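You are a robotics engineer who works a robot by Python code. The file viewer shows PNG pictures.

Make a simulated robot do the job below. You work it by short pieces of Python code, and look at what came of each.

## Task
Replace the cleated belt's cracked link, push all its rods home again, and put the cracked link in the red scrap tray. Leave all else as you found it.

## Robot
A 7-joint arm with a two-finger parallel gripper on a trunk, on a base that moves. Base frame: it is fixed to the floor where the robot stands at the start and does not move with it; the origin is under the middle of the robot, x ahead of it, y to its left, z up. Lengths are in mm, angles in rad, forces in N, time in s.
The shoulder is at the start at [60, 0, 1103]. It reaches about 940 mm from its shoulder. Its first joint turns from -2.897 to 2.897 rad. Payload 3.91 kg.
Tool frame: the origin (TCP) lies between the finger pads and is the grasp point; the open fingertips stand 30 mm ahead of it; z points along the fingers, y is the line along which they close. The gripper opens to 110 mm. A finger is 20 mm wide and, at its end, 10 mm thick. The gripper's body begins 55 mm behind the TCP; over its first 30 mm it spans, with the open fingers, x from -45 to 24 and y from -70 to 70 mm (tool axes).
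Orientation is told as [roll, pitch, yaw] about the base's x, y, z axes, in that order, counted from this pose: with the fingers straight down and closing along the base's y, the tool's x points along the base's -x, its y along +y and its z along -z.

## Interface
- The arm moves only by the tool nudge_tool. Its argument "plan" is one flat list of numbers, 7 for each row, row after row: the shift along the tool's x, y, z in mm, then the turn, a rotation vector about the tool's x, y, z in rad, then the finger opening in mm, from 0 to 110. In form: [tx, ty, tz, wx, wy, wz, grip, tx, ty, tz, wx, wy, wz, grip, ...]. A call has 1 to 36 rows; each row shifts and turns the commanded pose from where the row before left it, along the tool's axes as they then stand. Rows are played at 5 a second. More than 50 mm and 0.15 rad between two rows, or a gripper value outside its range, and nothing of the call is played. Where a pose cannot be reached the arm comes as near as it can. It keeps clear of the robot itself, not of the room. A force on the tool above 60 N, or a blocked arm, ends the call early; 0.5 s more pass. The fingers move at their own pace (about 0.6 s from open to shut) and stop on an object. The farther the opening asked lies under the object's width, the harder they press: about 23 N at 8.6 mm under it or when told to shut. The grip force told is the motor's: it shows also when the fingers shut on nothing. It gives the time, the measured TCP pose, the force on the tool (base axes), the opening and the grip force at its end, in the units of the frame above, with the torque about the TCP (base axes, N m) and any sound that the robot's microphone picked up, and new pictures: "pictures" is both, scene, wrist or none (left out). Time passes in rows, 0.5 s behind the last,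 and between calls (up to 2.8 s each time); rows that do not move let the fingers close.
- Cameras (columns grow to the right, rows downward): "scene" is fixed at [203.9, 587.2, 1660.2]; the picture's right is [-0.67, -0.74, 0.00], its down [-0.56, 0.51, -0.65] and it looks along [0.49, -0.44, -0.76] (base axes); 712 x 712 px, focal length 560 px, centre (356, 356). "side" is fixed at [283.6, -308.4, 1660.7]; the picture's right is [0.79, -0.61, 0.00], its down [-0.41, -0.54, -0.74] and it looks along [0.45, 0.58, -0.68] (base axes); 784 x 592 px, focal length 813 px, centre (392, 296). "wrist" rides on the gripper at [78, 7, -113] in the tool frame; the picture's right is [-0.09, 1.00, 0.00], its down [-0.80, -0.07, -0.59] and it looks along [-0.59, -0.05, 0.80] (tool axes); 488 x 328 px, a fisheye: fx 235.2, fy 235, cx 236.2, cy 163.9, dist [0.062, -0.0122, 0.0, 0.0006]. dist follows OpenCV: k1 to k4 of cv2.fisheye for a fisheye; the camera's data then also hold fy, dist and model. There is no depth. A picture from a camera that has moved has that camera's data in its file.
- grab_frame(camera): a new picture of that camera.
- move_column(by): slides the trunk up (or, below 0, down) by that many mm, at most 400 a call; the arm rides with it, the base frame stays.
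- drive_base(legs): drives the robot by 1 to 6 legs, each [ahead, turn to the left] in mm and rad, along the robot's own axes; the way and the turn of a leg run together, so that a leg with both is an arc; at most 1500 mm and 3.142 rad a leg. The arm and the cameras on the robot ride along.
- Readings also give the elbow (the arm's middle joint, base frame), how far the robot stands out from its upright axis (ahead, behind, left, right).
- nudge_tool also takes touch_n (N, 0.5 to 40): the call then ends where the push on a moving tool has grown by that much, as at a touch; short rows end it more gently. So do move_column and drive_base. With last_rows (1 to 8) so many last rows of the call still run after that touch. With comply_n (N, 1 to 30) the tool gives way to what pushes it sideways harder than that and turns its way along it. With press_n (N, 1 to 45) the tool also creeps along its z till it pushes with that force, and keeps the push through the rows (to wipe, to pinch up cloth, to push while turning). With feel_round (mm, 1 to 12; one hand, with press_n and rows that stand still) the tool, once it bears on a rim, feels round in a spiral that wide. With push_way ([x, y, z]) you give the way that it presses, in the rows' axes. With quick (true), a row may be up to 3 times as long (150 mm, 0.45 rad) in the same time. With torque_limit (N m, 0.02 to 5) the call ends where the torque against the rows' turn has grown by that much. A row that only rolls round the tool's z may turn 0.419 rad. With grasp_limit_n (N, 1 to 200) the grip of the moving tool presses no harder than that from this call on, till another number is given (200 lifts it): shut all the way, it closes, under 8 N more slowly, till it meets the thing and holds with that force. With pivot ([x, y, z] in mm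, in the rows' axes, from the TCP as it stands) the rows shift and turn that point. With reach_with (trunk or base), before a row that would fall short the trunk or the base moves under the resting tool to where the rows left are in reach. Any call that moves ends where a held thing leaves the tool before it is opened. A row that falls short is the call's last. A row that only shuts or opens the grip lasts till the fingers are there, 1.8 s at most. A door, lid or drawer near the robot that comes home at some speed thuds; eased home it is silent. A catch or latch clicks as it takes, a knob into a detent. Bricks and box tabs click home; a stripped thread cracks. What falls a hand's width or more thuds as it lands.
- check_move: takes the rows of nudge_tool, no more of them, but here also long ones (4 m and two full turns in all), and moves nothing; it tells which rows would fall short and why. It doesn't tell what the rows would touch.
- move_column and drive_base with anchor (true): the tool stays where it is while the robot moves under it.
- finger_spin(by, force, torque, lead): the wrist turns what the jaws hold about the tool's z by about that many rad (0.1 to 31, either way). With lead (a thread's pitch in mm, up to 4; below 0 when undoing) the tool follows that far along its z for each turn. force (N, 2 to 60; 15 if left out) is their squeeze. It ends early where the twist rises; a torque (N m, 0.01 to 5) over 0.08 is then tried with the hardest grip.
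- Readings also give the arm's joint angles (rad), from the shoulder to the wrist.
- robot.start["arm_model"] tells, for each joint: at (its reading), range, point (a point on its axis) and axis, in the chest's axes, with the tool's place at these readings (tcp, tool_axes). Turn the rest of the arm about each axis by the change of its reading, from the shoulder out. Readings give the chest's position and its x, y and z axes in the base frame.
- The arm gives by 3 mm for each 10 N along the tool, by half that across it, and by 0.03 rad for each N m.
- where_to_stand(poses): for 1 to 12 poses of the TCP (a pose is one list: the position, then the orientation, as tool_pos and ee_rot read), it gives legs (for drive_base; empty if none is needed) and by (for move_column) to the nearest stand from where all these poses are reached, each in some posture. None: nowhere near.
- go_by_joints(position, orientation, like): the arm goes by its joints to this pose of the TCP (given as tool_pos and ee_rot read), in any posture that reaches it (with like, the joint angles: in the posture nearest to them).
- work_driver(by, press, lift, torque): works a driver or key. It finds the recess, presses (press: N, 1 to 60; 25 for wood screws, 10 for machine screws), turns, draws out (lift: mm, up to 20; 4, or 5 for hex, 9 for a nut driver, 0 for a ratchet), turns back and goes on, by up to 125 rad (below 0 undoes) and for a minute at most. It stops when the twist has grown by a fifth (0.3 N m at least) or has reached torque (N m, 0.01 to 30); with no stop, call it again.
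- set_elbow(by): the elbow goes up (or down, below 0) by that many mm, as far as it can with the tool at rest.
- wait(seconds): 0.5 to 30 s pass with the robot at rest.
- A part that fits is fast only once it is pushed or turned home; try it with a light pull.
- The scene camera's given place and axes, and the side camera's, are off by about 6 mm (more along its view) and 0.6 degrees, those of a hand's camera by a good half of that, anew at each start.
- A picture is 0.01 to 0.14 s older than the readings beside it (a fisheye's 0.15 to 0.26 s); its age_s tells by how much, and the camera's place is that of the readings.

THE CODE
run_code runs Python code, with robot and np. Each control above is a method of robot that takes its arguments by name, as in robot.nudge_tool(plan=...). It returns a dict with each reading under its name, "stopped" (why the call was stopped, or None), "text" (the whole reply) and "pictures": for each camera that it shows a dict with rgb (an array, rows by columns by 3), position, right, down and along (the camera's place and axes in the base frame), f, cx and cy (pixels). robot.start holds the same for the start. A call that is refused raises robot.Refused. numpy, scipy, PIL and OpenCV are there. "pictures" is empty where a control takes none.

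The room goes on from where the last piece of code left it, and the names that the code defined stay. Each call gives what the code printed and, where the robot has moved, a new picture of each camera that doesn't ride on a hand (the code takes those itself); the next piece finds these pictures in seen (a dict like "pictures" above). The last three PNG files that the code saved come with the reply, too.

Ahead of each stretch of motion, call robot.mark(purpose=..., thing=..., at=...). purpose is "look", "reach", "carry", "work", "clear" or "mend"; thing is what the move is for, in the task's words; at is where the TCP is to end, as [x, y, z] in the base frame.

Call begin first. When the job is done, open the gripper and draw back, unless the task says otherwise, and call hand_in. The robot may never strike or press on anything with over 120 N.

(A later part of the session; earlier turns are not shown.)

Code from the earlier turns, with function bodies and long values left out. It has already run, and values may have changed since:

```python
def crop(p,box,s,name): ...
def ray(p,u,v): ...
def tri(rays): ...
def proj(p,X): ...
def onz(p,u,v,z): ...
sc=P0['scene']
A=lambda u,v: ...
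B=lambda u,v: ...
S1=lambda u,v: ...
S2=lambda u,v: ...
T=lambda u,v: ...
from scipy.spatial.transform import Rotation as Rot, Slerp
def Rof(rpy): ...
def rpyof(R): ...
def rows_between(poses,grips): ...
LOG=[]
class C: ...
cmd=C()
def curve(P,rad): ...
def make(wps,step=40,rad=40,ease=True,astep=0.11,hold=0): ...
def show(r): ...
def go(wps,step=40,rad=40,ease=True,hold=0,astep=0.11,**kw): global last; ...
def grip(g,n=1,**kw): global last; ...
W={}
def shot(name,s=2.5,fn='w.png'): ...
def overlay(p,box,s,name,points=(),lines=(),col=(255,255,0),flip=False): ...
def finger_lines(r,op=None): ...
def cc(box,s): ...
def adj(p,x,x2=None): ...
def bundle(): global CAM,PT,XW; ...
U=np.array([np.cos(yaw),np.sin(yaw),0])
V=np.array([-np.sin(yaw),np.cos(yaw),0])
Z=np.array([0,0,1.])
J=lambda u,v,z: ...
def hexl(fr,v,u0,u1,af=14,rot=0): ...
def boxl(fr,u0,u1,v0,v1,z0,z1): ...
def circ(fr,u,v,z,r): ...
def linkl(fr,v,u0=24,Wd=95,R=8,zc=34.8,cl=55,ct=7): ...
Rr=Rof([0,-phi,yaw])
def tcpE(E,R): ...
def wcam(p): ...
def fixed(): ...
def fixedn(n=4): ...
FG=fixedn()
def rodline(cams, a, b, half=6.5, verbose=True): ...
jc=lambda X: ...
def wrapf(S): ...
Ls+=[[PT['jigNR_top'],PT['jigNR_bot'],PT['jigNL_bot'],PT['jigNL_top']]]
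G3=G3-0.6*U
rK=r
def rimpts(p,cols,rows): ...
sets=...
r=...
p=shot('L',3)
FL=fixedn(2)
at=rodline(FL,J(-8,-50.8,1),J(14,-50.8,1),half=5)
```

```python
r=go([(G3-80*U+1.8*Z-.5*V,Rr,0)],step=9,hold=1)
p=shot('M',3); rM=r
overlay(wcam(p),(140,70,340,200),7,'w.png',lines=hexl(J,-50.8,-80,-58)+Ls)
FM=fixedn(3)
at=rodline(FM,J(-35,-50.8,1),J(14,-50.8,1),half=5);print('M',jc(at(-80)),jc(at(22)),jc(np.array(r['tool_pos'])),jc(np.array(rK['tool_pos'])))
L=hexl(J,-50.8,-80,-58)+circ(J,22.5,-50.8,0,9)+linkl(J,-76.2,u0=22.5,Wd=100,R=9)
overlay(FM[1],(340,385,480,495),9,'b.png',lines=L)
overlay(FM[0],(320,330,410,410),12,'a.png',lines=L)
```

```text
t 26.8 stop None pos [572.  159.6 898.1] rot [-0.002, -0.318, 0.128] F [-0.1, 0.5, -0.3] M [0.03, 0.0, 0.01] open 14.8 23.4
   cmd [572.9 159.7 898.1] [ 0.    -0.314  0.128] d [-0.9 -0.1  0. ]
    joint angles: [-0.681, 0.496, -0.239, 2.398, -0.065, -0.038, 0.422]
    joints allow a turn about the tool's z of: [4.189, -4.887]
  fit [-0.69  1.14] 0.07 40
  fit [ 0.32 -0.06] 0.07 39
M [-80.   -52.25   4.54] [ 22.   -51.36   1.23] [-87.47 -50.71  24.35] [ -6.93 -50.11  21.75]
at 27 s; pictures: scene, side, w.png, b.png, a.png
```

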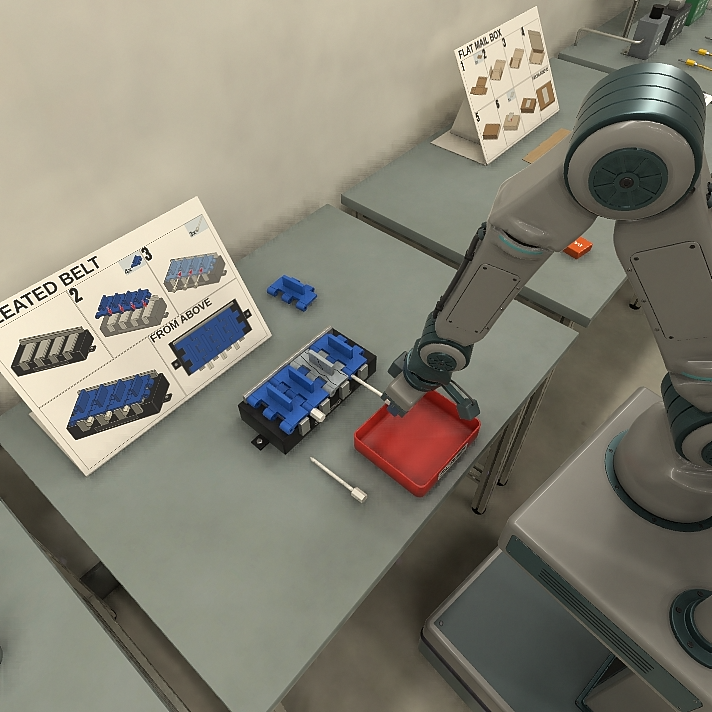

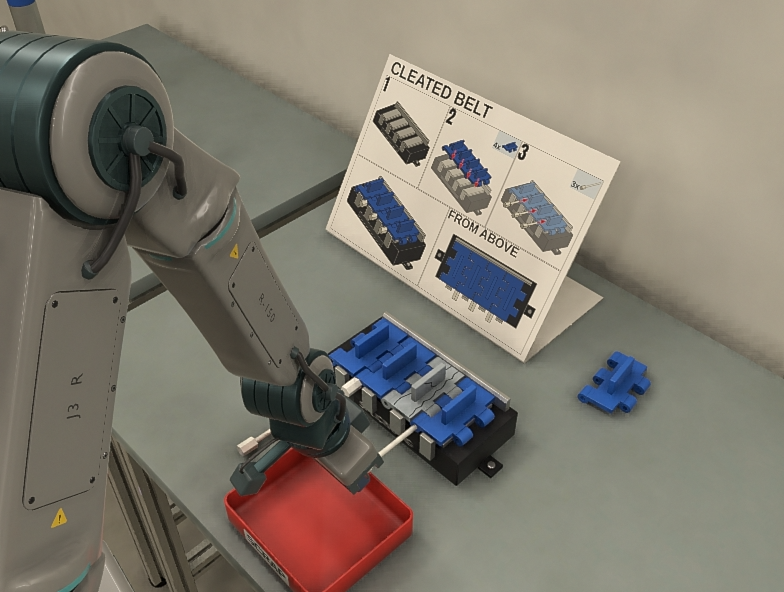

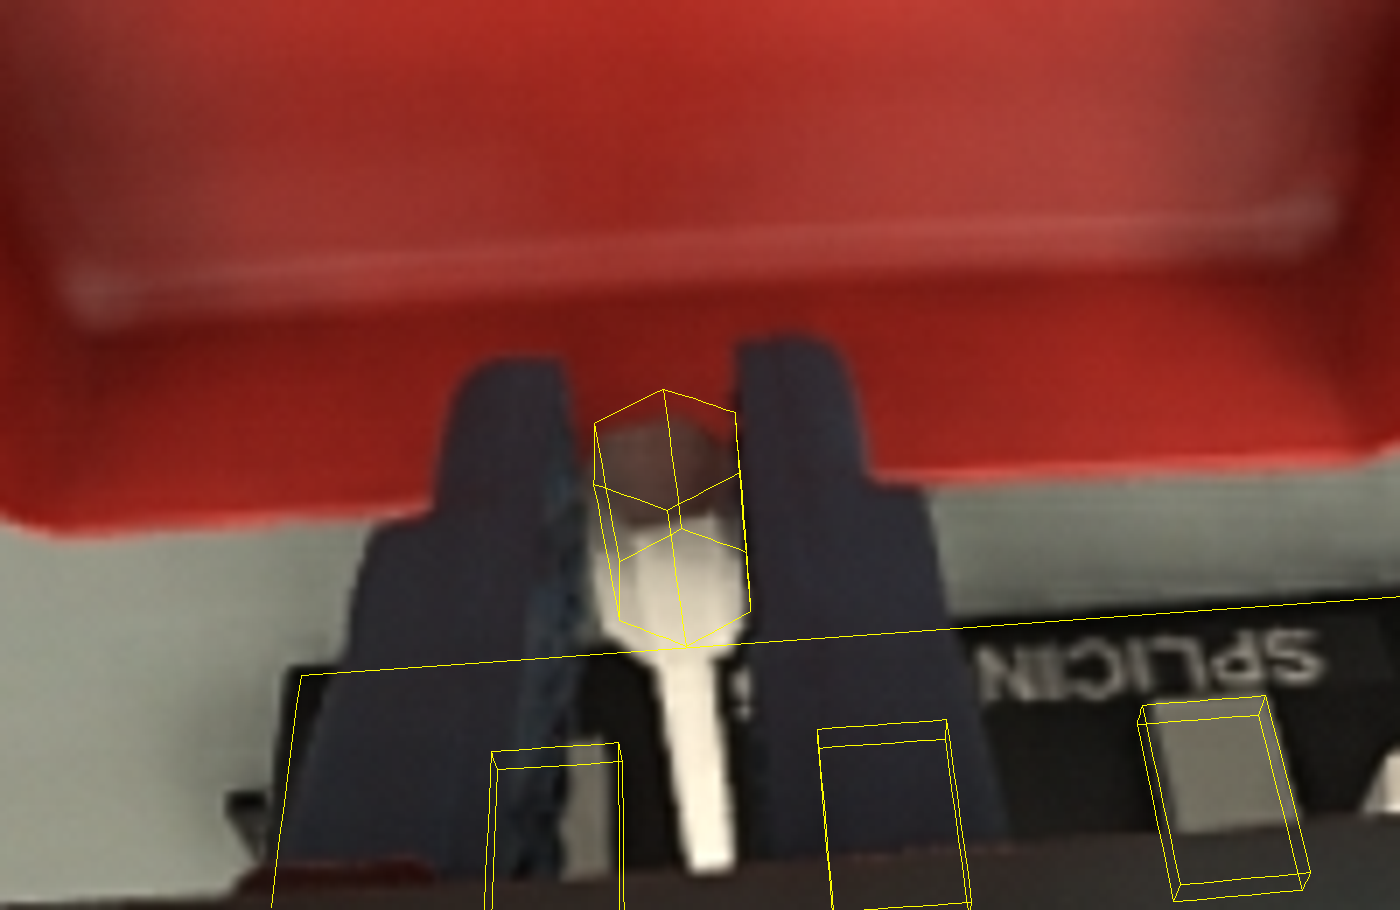

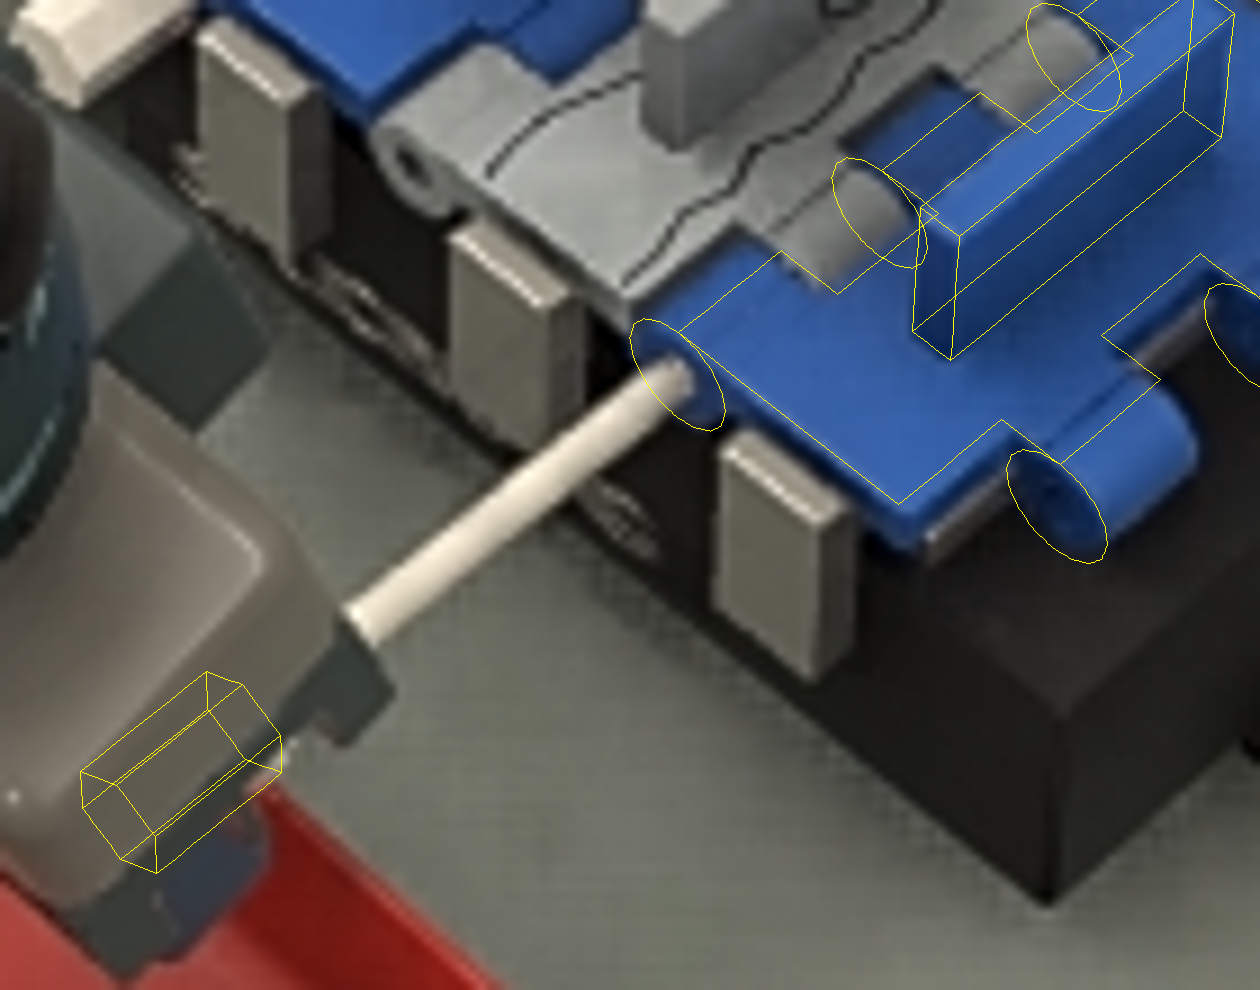

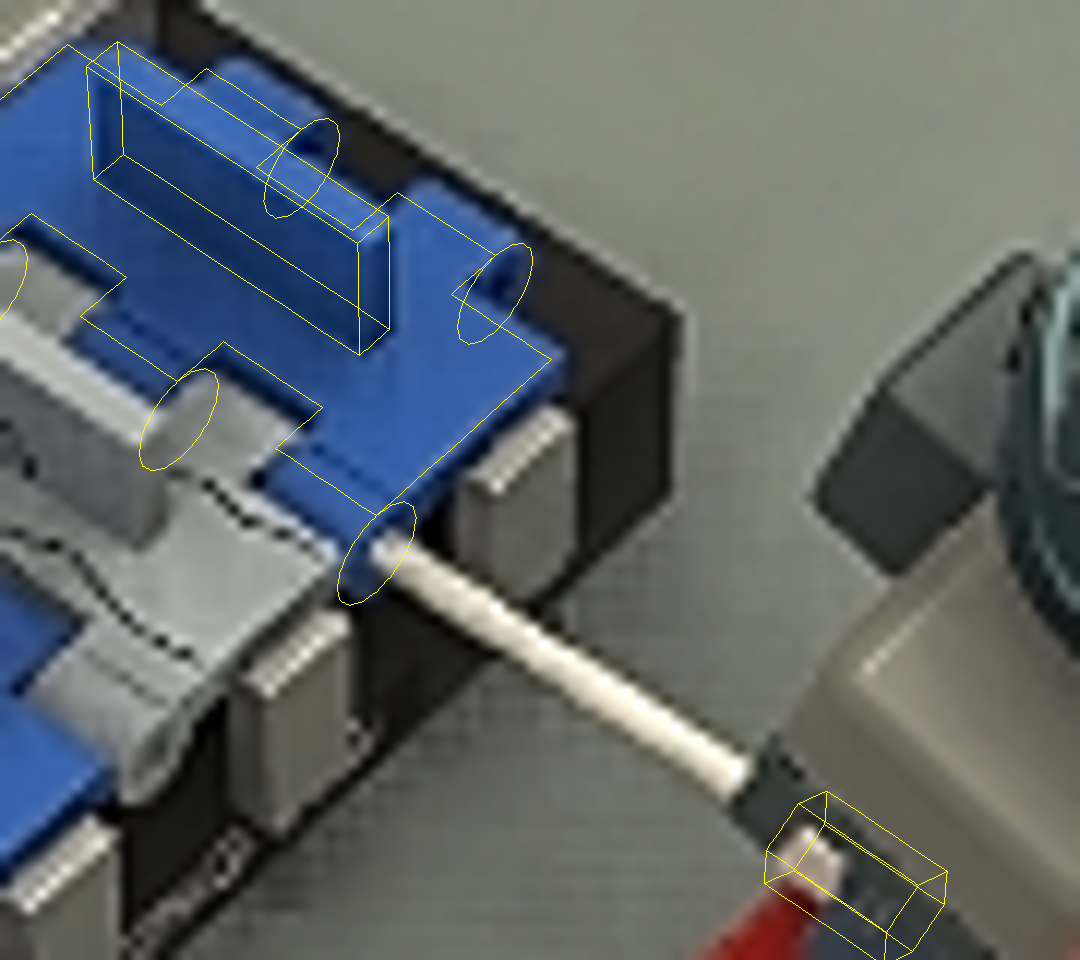

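```python
robot.mark(purpose="clear",thing="the right rod",at=[float(x) for x in cmd.p-5*Z])
tgt=cmd.p-5*Z
ps=[(cmd.p,Rr),(cmd.p-2.5*Z,Rr),(tgt,Rr),(tgt,Rr),(tgt,Rr),(tgt,Rr)]
r=robot.nudge_tool(plan=rows_between(ps,[0,0,30,30,30]));cmd.p=tgt;cmd.g=30;LOG.append(r);show(r)
p=shot('N',3); rN=r
overlay(wcam(p),(140,70,340,200),7,'w.png')
FN=fixedn(3)
at=rodline(FN,J(-35,-50.8,-3),J(14,-50.8,0),half=5);print('N',jc(at(-80)),jc(at(22)),jc(np.array(r['tool_pos'])))
overlay(FN[1],(340,385,480,495),9,'b.png',lines=L)
overlay(FN[0],(320,330,410,410),12,'a.png',lines=L)
```

```text
t 28.1 stop None pos [573.7 159.6 895.6] rot [0.005, -0.315, 0.126] F [-0.3, 0.4, -0.5] M [0.03, 0.0, -0.02] open 29.6 0.0
   cmd [572.9 159.7 893.1] [ 0.    -0.314  0.128] d [ 0.8 -0.1  2.5]
    mean force: [0.15, 0.26, -0.1]
    joint angles: [-0.656, 0.508, -0.218, 2.396, -0.068, -0.049, 0.422]
    joints allow a turn about the tool's z of: [4.189, -4.887]
  fit [-0.14  0.3 ] 0.07 40
  fit [ 0.43 -0.73] 0.08 38
N [-80.   -50.43  -3.65] [ 22.   -50.78   1.05] [-85.78 -50.93  21.85]
at 28 s; pictures: scene, side, w.png, b.png, a.png
```

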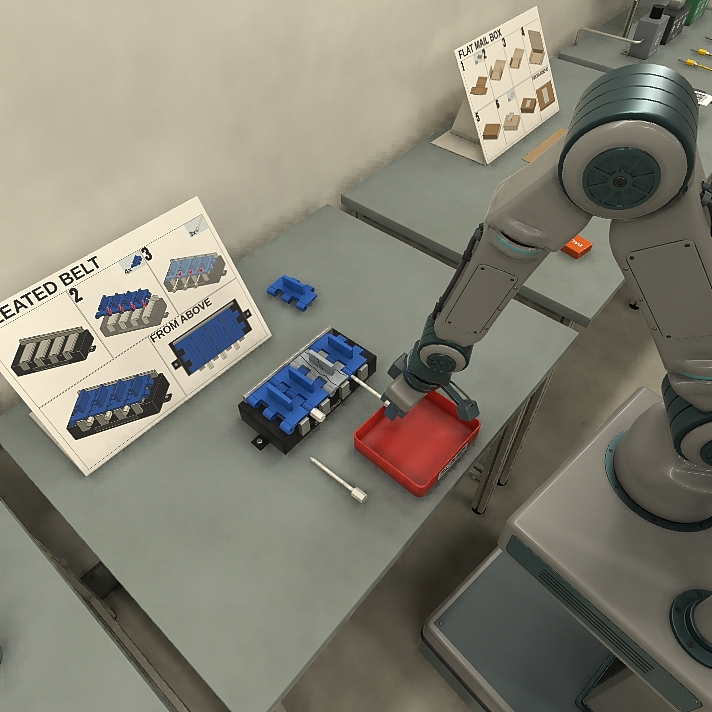

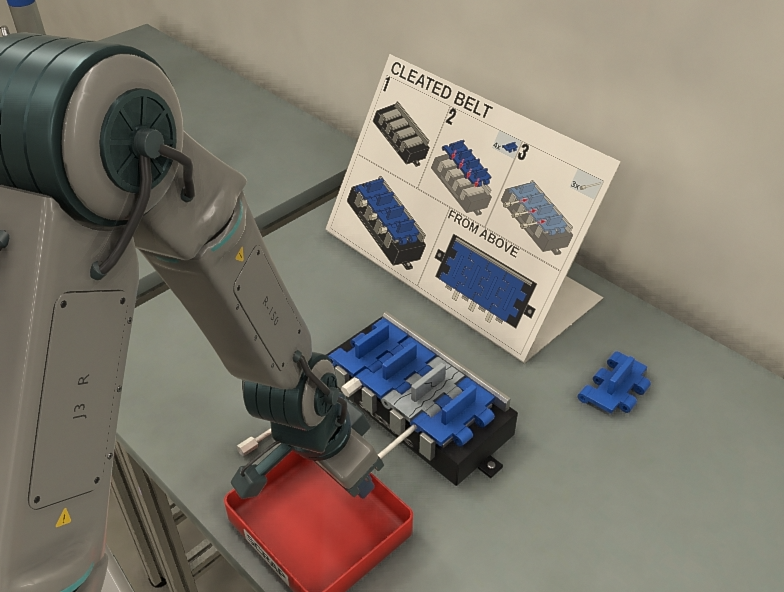

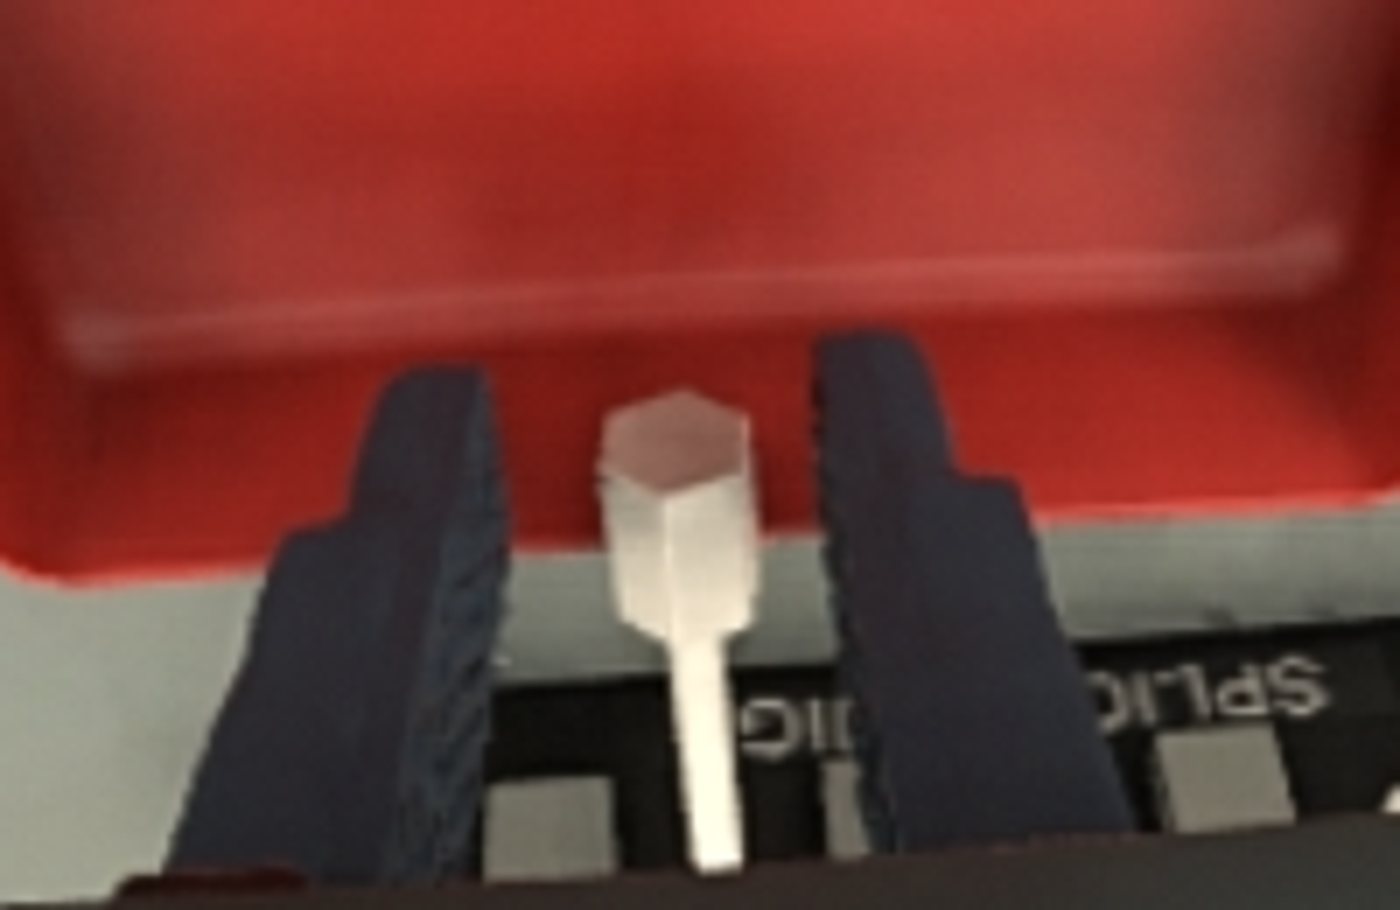

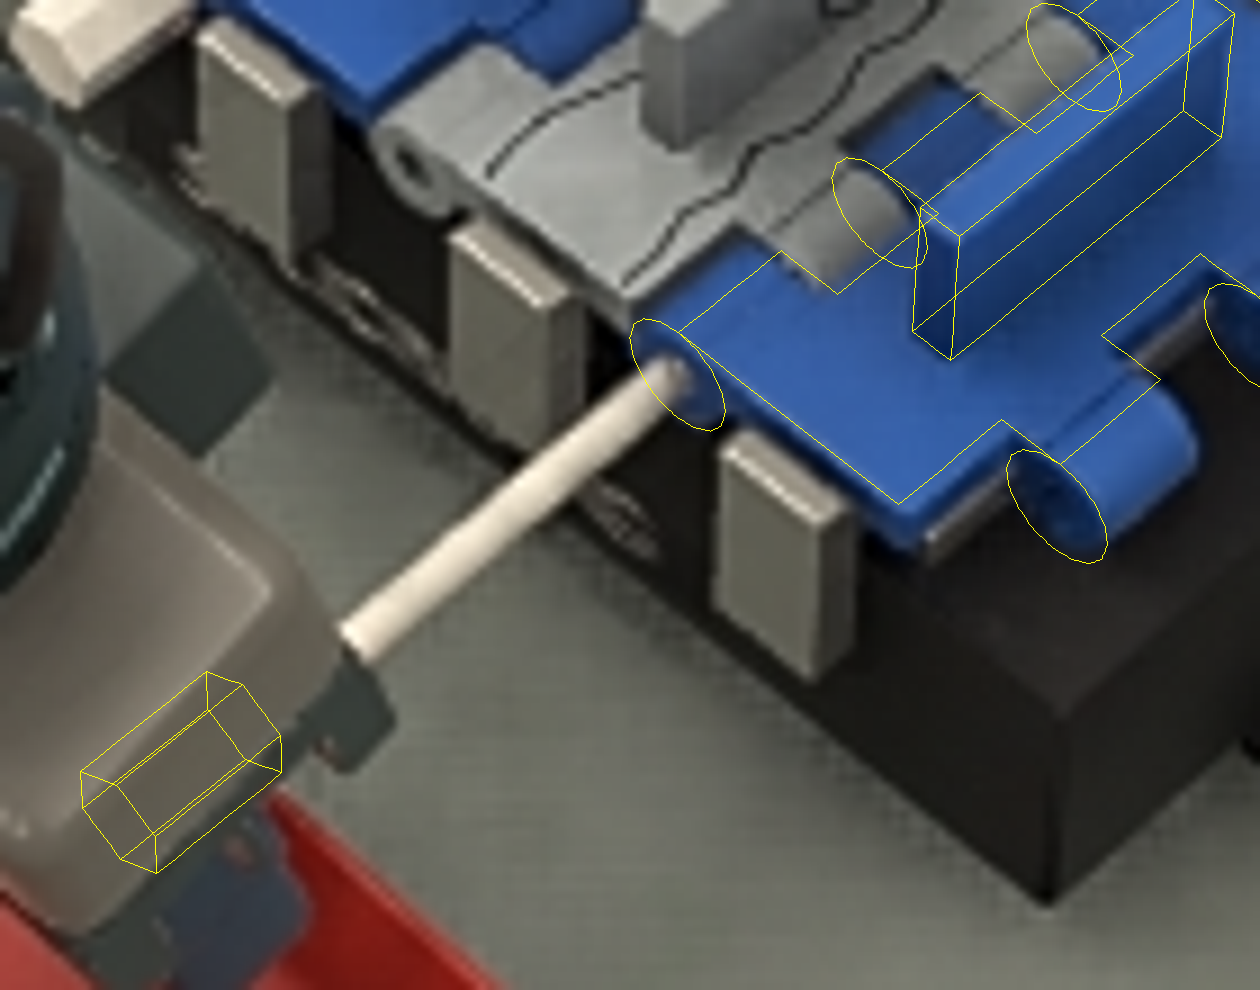

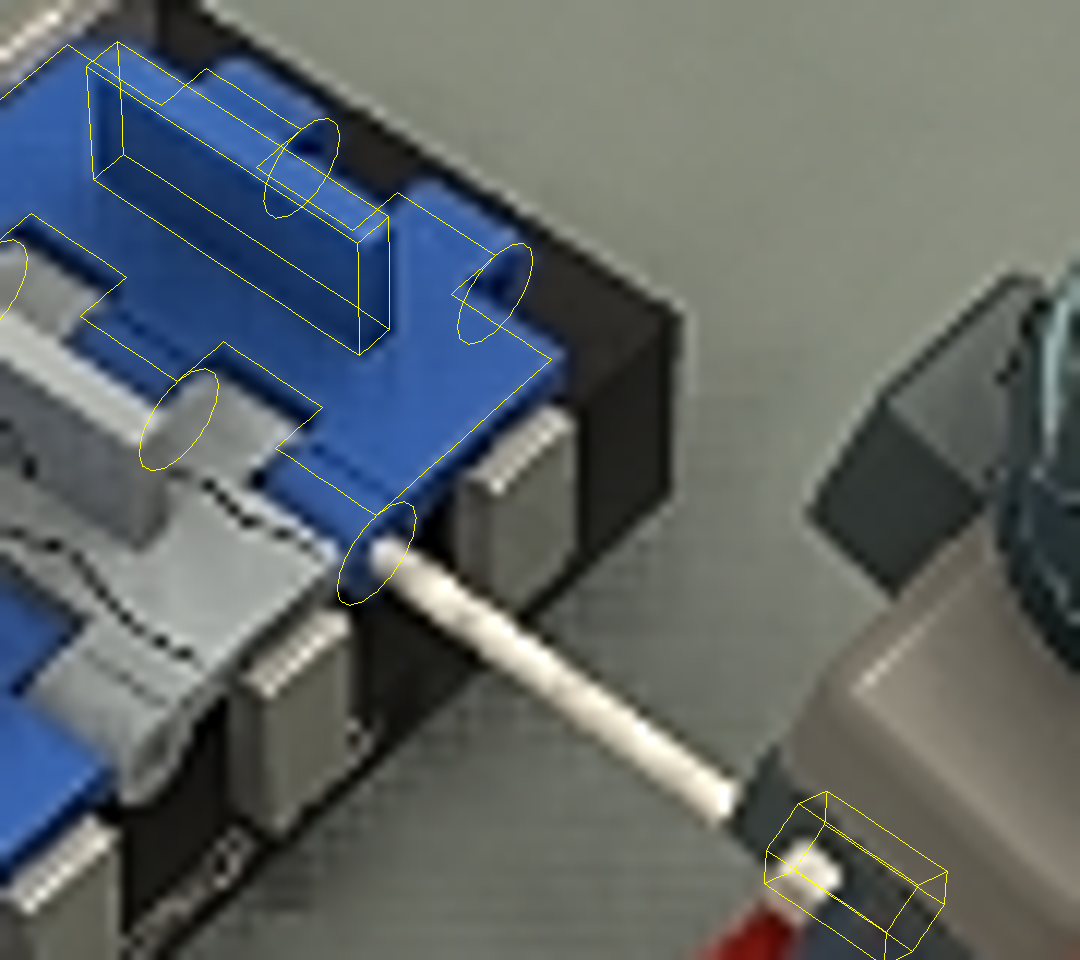

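```python
GL=tcpE(J(73,-25.4+.3,15),Rr);print(GL)
robot.mark(purpose="reach",thing="the cracked link",at=[float(x) for x in GL])
r=go([(cmd.p+62*Z+4*U,Rr,30),(GL+42*Z-22*U,Rr,30),(GL+27*Z-6*U,Rr,30)],step=34,rad=35,hold=1)
p=shot('O',3); rO=r
L=linkl(J,-25.4,u0=22,Wd=100,R=8.5)
overlay(wcam(p),(140,30,340,200),6,'w.png',lines=L+Ls)
FO=fixedn(2)
overlay(FO[0],(320,330,410,430),10,'a.png',lines=hexl(lambda u,v,z:J(u,v,z-4.5),-50.8,-80,-58))
```

```text
[718.67697637 204.34573563 917.27999   ]
t 30.1 stop None pos [711.5 203.9 943.6] rot [0.004, -0.315, 0.126] F [-0.3, 0.0, 0.4] M [0.01, 0.0, 0.0] open 29.6 0.0
   cmd [712.7 203.6 944.3] [ 0.    -0.314  0.128] d [-1.2  0.3 -0.7]
    joint angles: [-0.517, 0.593, -0.131, 1.911, -0.033, 0.339, 0.323]
    joints allow a turn about the tool's z of: [3.665, -4.189]
at 30 s; pictures: scene, side, w.png, a.png
```

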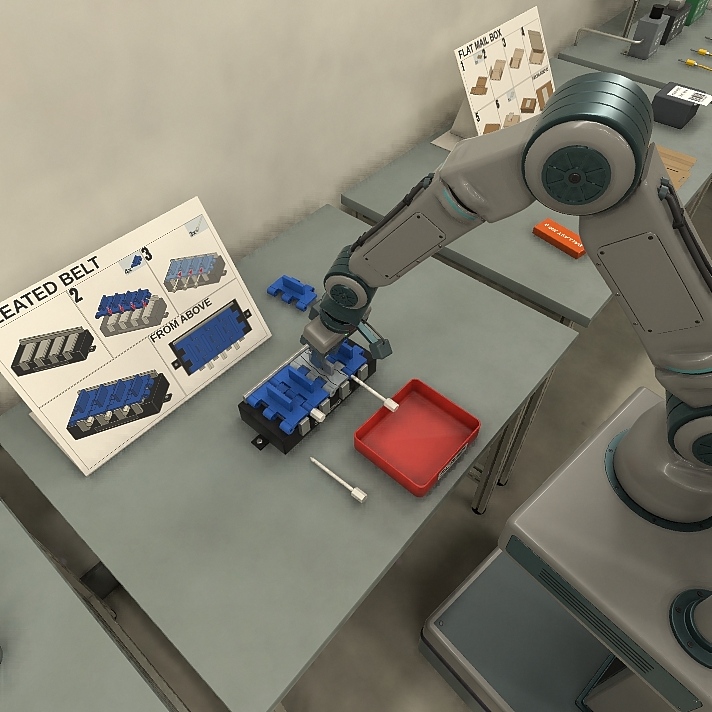

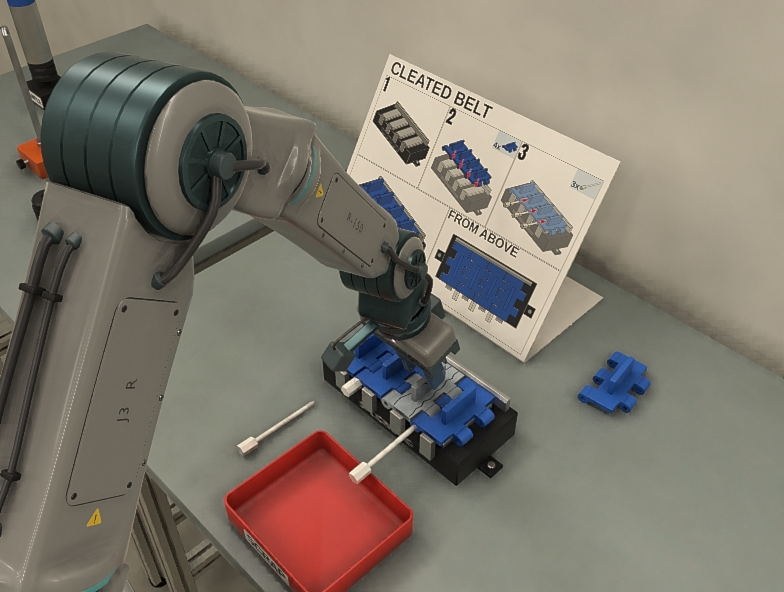

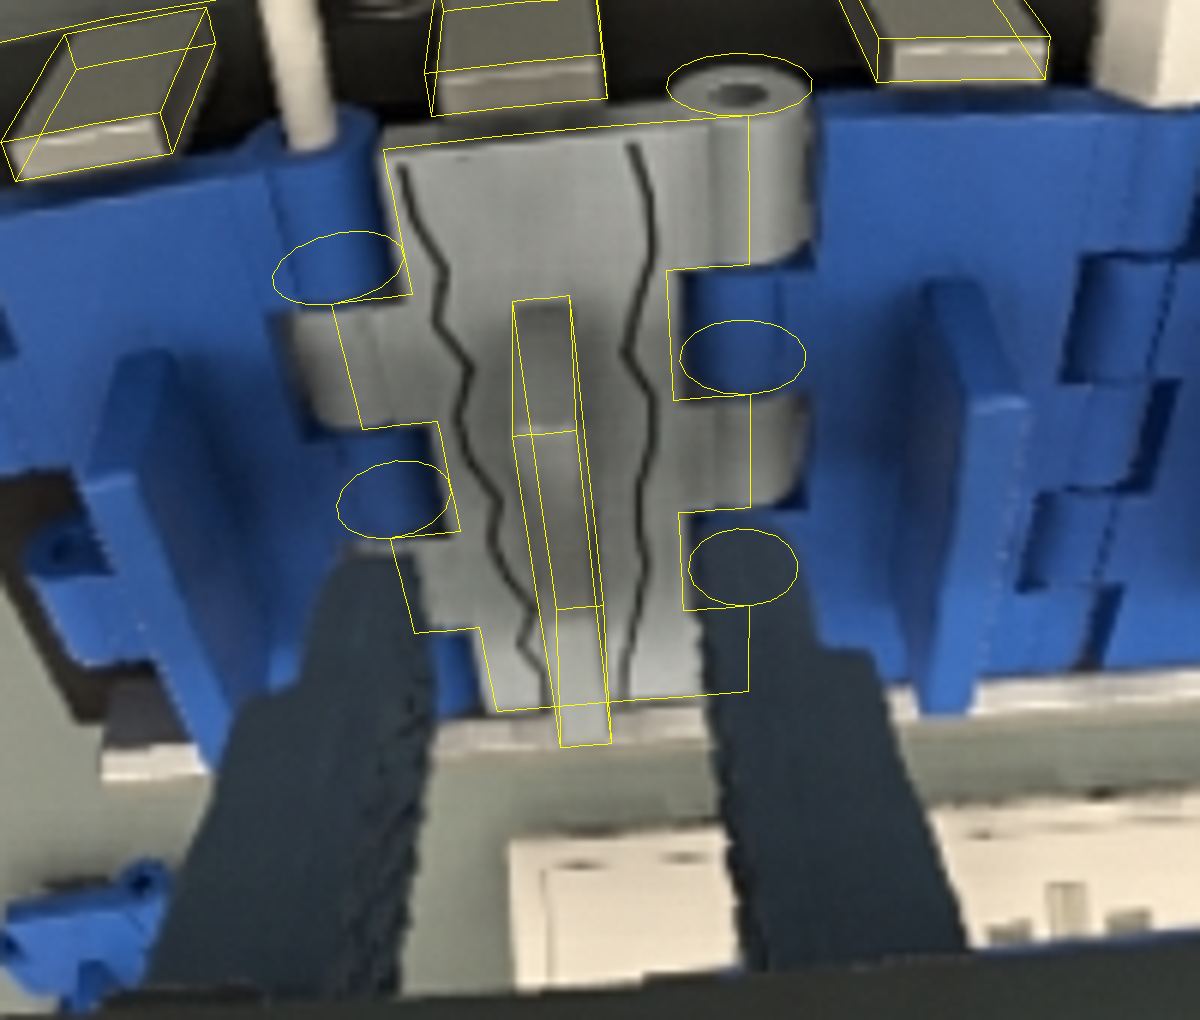

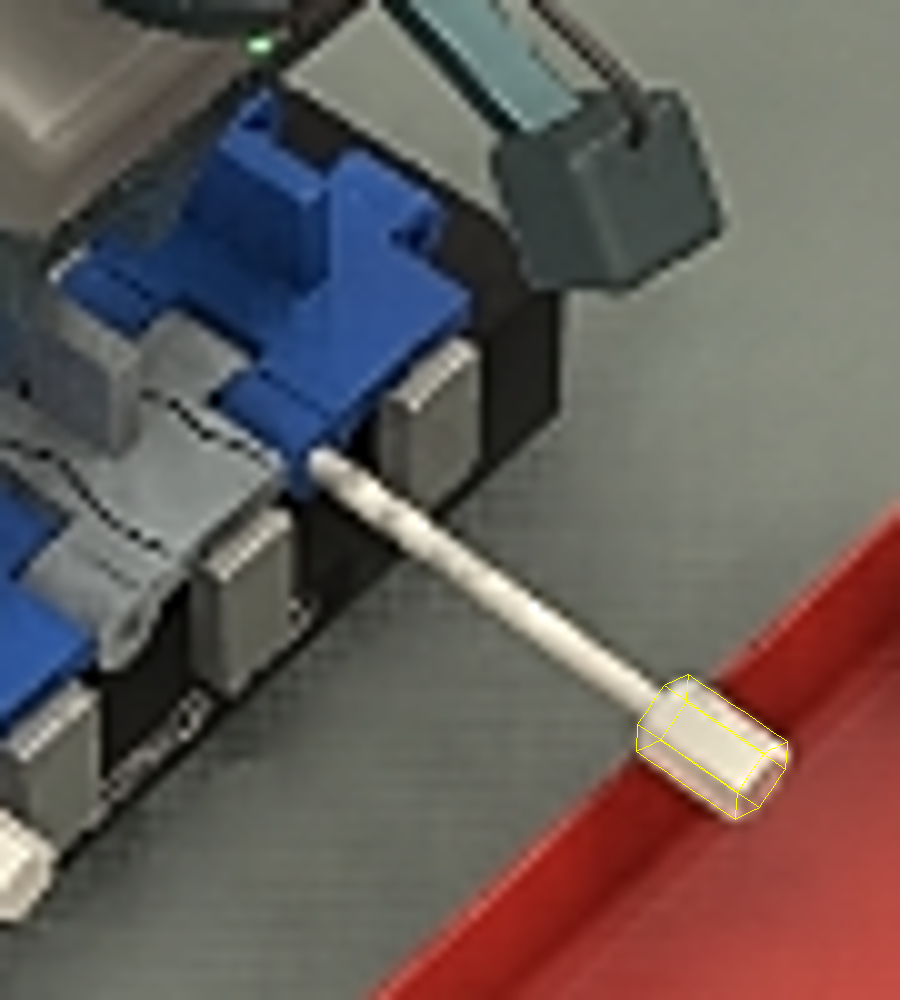

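```python
r=go([(GL,Rr,30)],step=12)
r=grip(0,4)
p=shot('P',3); rP=r
overlay(wcam(p),(140,30,340,200),6,'w.png',lines=L+Ls)
```

```text
t 31.3 stop None pos [718.3 203.5 917.7] rot [0.005, -0.315, 0.126] F [0.2, 0.9, 0.1] M [-0.02, 0.02, 0.01] open 29.6 0.0
   cmd [718.7 204.3 917.3] [ 0.    -0.314  0.128] d [-0.4 -0.8  0.4]
    joint angles: [-0.506, 0.656, -0.124, 1.897, -0.03, 0.29, 0.319]
    joints allow a turn about the tool's z of: [3.665, -4.363]
t 32.7 stop None pos [718.4 205.4 916.7] rot [0.005, -0.315, 0.128] F [-0.1, 1.4, 0.3] M [0.06, -0.03, 0.04] open 7.1 22.4
   cmd [718.7 204.3 917.3] [ 0.    -0.314  0.128] d [-0.3  1.1 -0.6]
    mean force: [0.11, 0.48, 0.28]
    joint angles: [-0.506, 0.656, -0.124, 1.897, -0.03, 0.29, 0.319]
    joints allow a turn about the tool's z of: [3.665, -4.363]
at 33 s; pictures: scene, side, w.png
```

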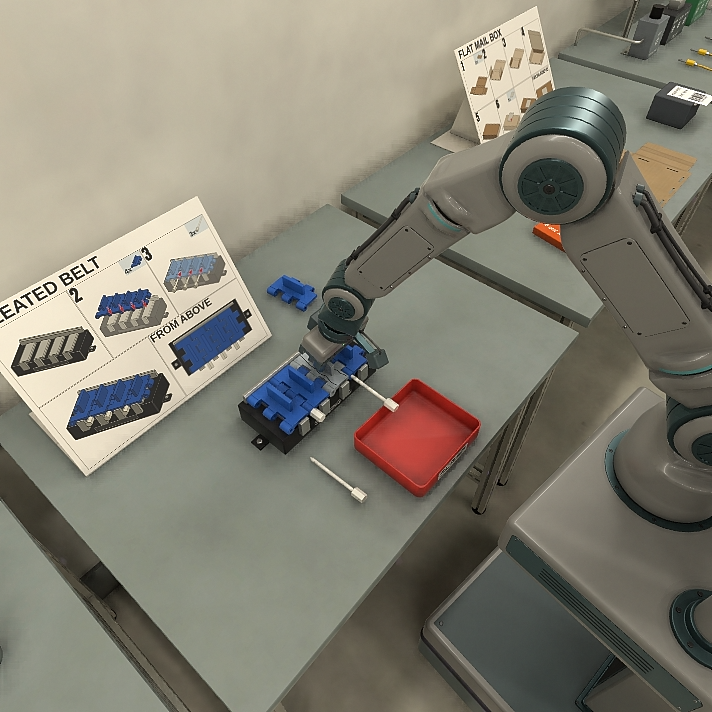

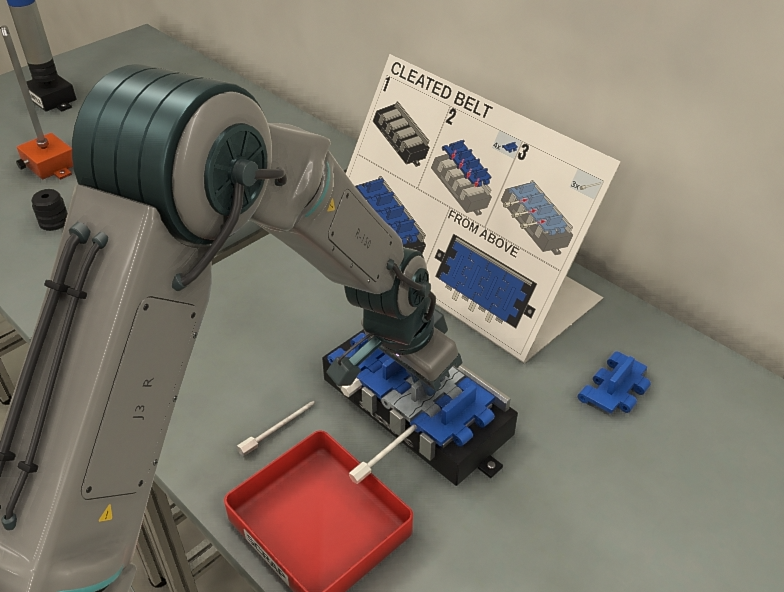

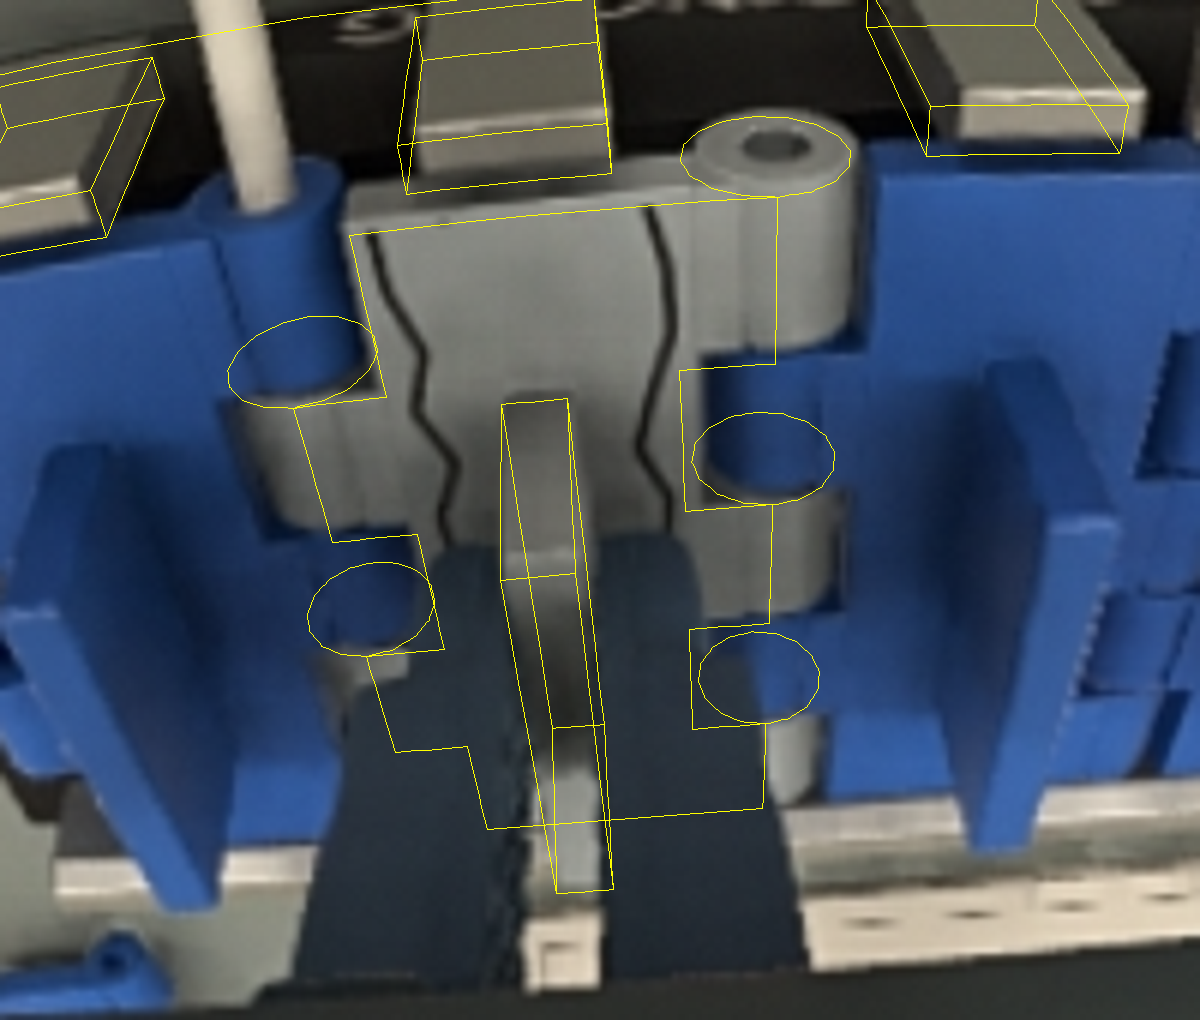

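```python
AM=robot.start['arm_model']
def fk(r):
    q=np.array(r['joint angles']);T=np.eye(4)
    for a,pt,ax,qq in zip(AM['at'],AM['point'],AM['axis'],q):
        R=Rot.from_rotvec(np.array(ax)/np.linalg.norm(ax)*(qq-a)).as_matrix();M=np.eye(4);M[:3,:3]=R;M[:3,3]=np.array(pt)-R@np.array(pt);T=T@M
    p=T[:3,:3]@np.array(AM['tcp'])+T[:3,3];R=T[:3,:3]@np.array(AM['tool_axes']).T
    return p,R
for q in LOG:
    p,R=fk(q);print(q['t'],(p+[149.5,0,1102.5]).round(1),(p+[149.5,0,1102.5]-q['tool_pos']).round(1),rpyof(R).round(3),q['chest position'],q['trunk travel left (down, up)'])
TRAY=np.array([527.,150,0])
robot.mark(purpose="carry",thing="the cracked link, to the red scrap tray",at=[535,150,875])
r=go([(GL+8*Z,Rr,0)],step=2.7,ease=False,touch_n=4,hold=1)
p=shot('Q',3); rQ=r
overlay(wcam(p),(140,30,340,200),6,'w.png')
```

```text
4.4 [599.3 184.2 990.3] [ 2.  -0.6  1. ] [ 0.003 -0.313  0.12 ] [148.5, -0.7, 1102.9] [-548.0, 62.0]
5.8 [640.4 218.1 929.6] [ 0.4 -0.  -0. ] [ 0.    -0.306  0.12 ] [148.5, -0.6, 1102.9] [-548.0, 62.0]
7.0 [647.  219.8 899.4] [ 1.  -1.1 -0.3] [ 0.    -0.308  0.128] [148.5, -0.7, 1102.9] [-548.0, 62.0]
8.1 [647.  219.8 899.4] [ 1.  -1.3 -0.1] [ 0.    -0.308  0.128] [148.5, -0.6, 1102.9] [-548.0, 62.0]
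9.7 [628.3 219.3 899.2] [ 1.7 -0.7 -0.7] [ 0.001 -0.31   0.127] [148.5, -0.6, 1102.9] [-548.0, 62.0]
11.8 [568.  209.4 898.5] [ 0.6 -0.9  1.2] [ 0.001 -0.309  0.129] [148.5, -0.6, 1102.9] [-548.0, 62.0]
13.2 [537.3 206.4 899.5] [-0.2  1.7  0.8] [ 0.001 -0.307  0.129] [148.4, -0.6, 1102.9] [-548.0, 62.0]
15.0 [500.8 301.2 865.8] [ 1.2 -0.9 -0.1] [ 0.004 -0.314  0.125] [148.6, -0.4, 1102.9] [-548.0, 62.0]
16.9 [501.  301.  854.7] [ 1.9 -1.4  0.2] [-0.    -0.317  0.127] [148.4, -0.5, 1102.9] [-548.0, 62.0]
17.7 [501.2 301.1 854.2] [ 2.1 -1.4 -0.1] [-0.002 -0.316  0.128] [148.5, -0.5, 1102.9] [-548.0, 62.0]
20.0 [646.3 168.6 916.4] [ 1.  -0.2 -0.5] [-0.001 -0.315  0.126] [148.5, -0.7, 1102.9] [-548.0, 62.0]
21.3 [652.8 170.4 896.5] [1.  0.  0.8] [-0.001 -0.317  0.129] [148.5, -0.6, 1102.9] [-548.0, 62.0]
22.4 [652.8 170.4 896.6] [ 1.  -0.1  1.1] [-0.001 -0.317  0.128] [148.5, -0.6, 1102.9] [-548.0, 62.0]
24.1 [637.1 168.  896.2] [ 1.7  1.  -0.6] [-0.001 -0.316  0.131] [148.5, -0.6, 1102.9] [-548.0, 62.0]
25.3 [610.7 163.6 898.3] [ 0.7 -1.4  0.1] [-0.001 -0.317  0.128] [148.5, -0.6, 1102.9] [-548.0, 62.0]
26.8 [573.4 159.4 898. ] [ 1.4 -0.2 -0.1] [-0.002 -0.317  0.131] [148.5, -0.6, 1102.9] [-548.0, 62.0]
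28.1 [574.  158.8 893.4] [ 0.3 -0.8 -2.2] [ 0.005 -0.313  0.126] [148.5, -0.6, 1102.9] [-548.0, 62.0]
30.1 [713.6 203.  944.7] [ 2.1 -0.9  1.1] [ 0.006 -0.314  0.125] [148.6, -0.6, 1102.9] [-548.0, 62.0]
31.3 [719.3 202.9 917.3] [ 1.  -0.6 -0.4] [ 0.005 -0.314  0.127] [148.5, -0.6, 1102.9] [-548.0, 62.0]
32.7 [719.3 202.9 917.3] [ 0.9 -2.5  0.6] [ 0.005 -0.314  0.127] [148.5, -0.5, 1102.9] [-548.0, 62.0]
t 33.7 stop None pos [718.1 204.  925.4] rot [0.005, -0.315, 0.126] F [-0.1, 0.5, -0.7] M [0.02, -0.01, -0.02] open 7.1 23.3
   cmd [718.7 204.3 925.3] [ 0.    -0.314  0.128] d [-0.6 -0.3  0.1]
    joint angles: [-0.508, 0.639, -0.126, 1.897, -0.031, 0.307, 0.319]
    joints allow a turn about the tool's z of: [3.665, -4.189]
at 34 s; pictures: scene, side, w.png
```

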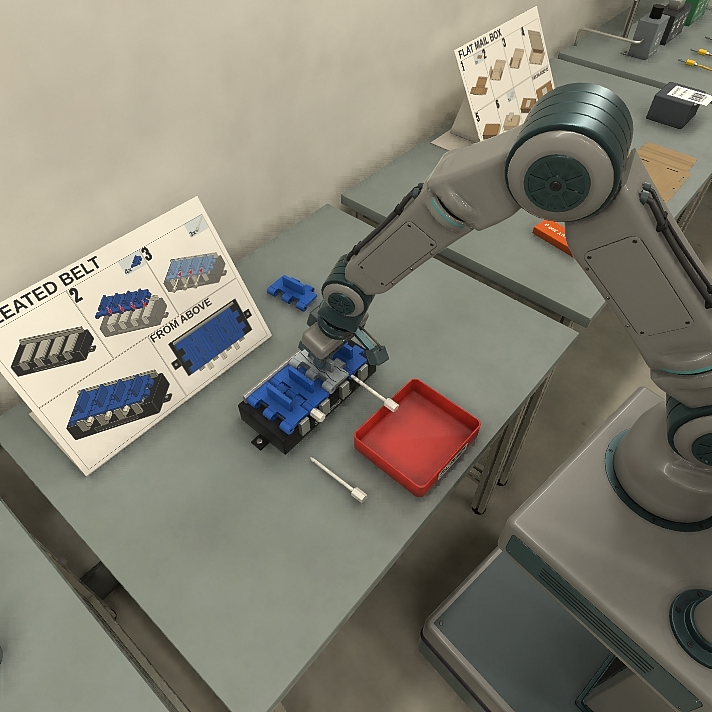

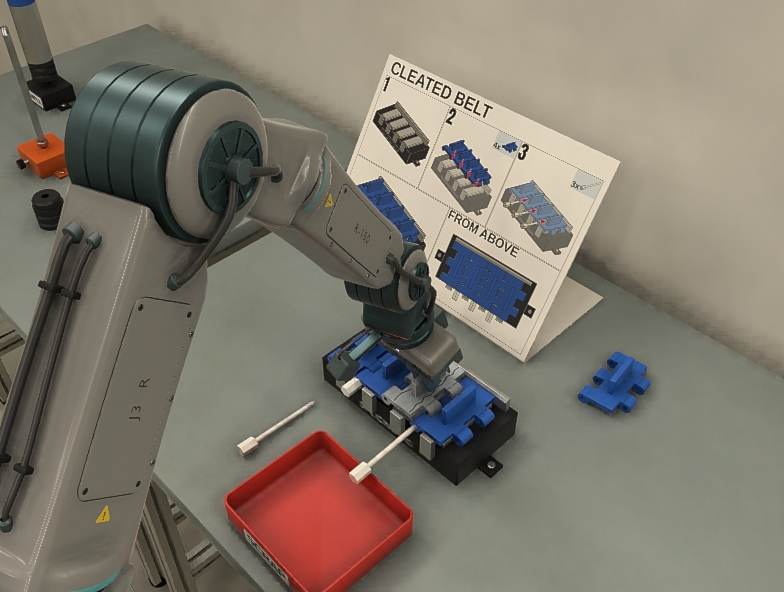

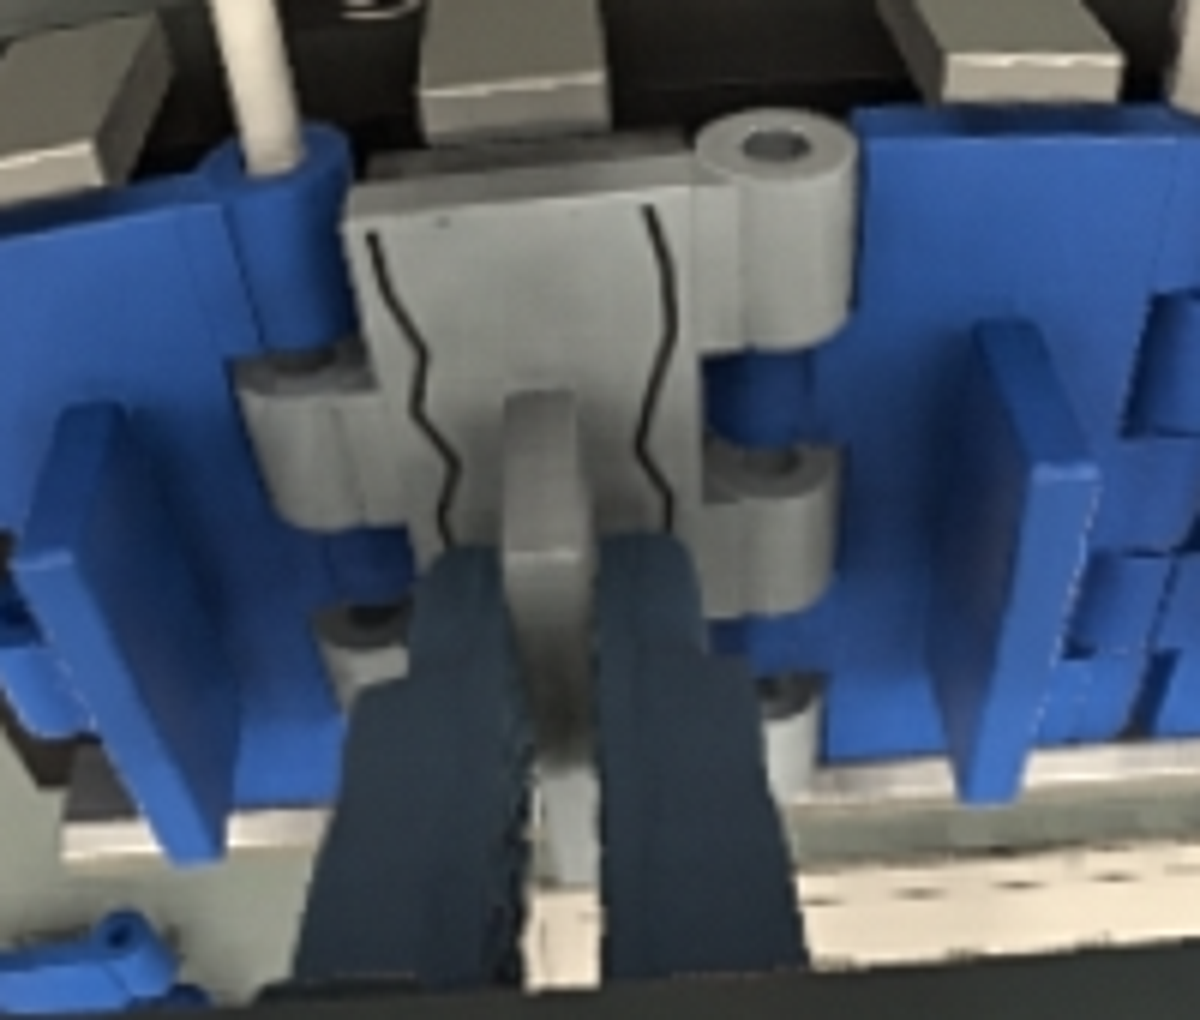

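```python
Tb=cc((340,365),8);Ta=cc((215,420),6)
for n,a,b in [('FR',(600,110),(1180,560)),('NL',(650,975),(62,480)),('FL',(120,560),None)]:
    X=tri([ray(CAM['scene'],*Tb(*a)),ray(CAM['side'],*Ta(*b))])[0] if b else onz(CAM['scene'],*Tb(*a),860);print(n,jc(X))
print('NR',jc(onz(CAM['scene'],*Tb(1122,470),860)))
DROP=GL+(-141-71.5)*U+8*V; DROP[2]=917.3-(873.7-8.5)+825; print(DROP)
wps=[(GL+52*Z,Rr,0),(GL+62*Z-40*U,Rr,0),(DROP+95*Z+10*U,Rr,0),(DROP+10*Z,Rr,0)]
rows,_=make(wps,step=36,rad=35);print(len(rows),robot.check_move(plan=[float(x) for x in rows.ravel()]+list(map(float,np.r_[Rr.T@(-14*Z),0,0,0,0])))['text'])
fr=lambda u,v,z:J(u-212.5,v+8,z-40.2)
overlay(FO[0],(340,365,495,505),7,'a.png',lines=linkl(fr,-25.4,u0=22,Wd=100,R=8.5))
```

```text
FR [ -62.84 -127.8   -10.18]
NL [-199.16   36.43  -15.02]
FL [-58.15  32.48 -13.75]
NR [-205.27 -124.23  -13.75]
[506.89960939 185.09484392 877.1       ]
11 every row is in reach
at 34 s; pictures: scene, side, a.png
```

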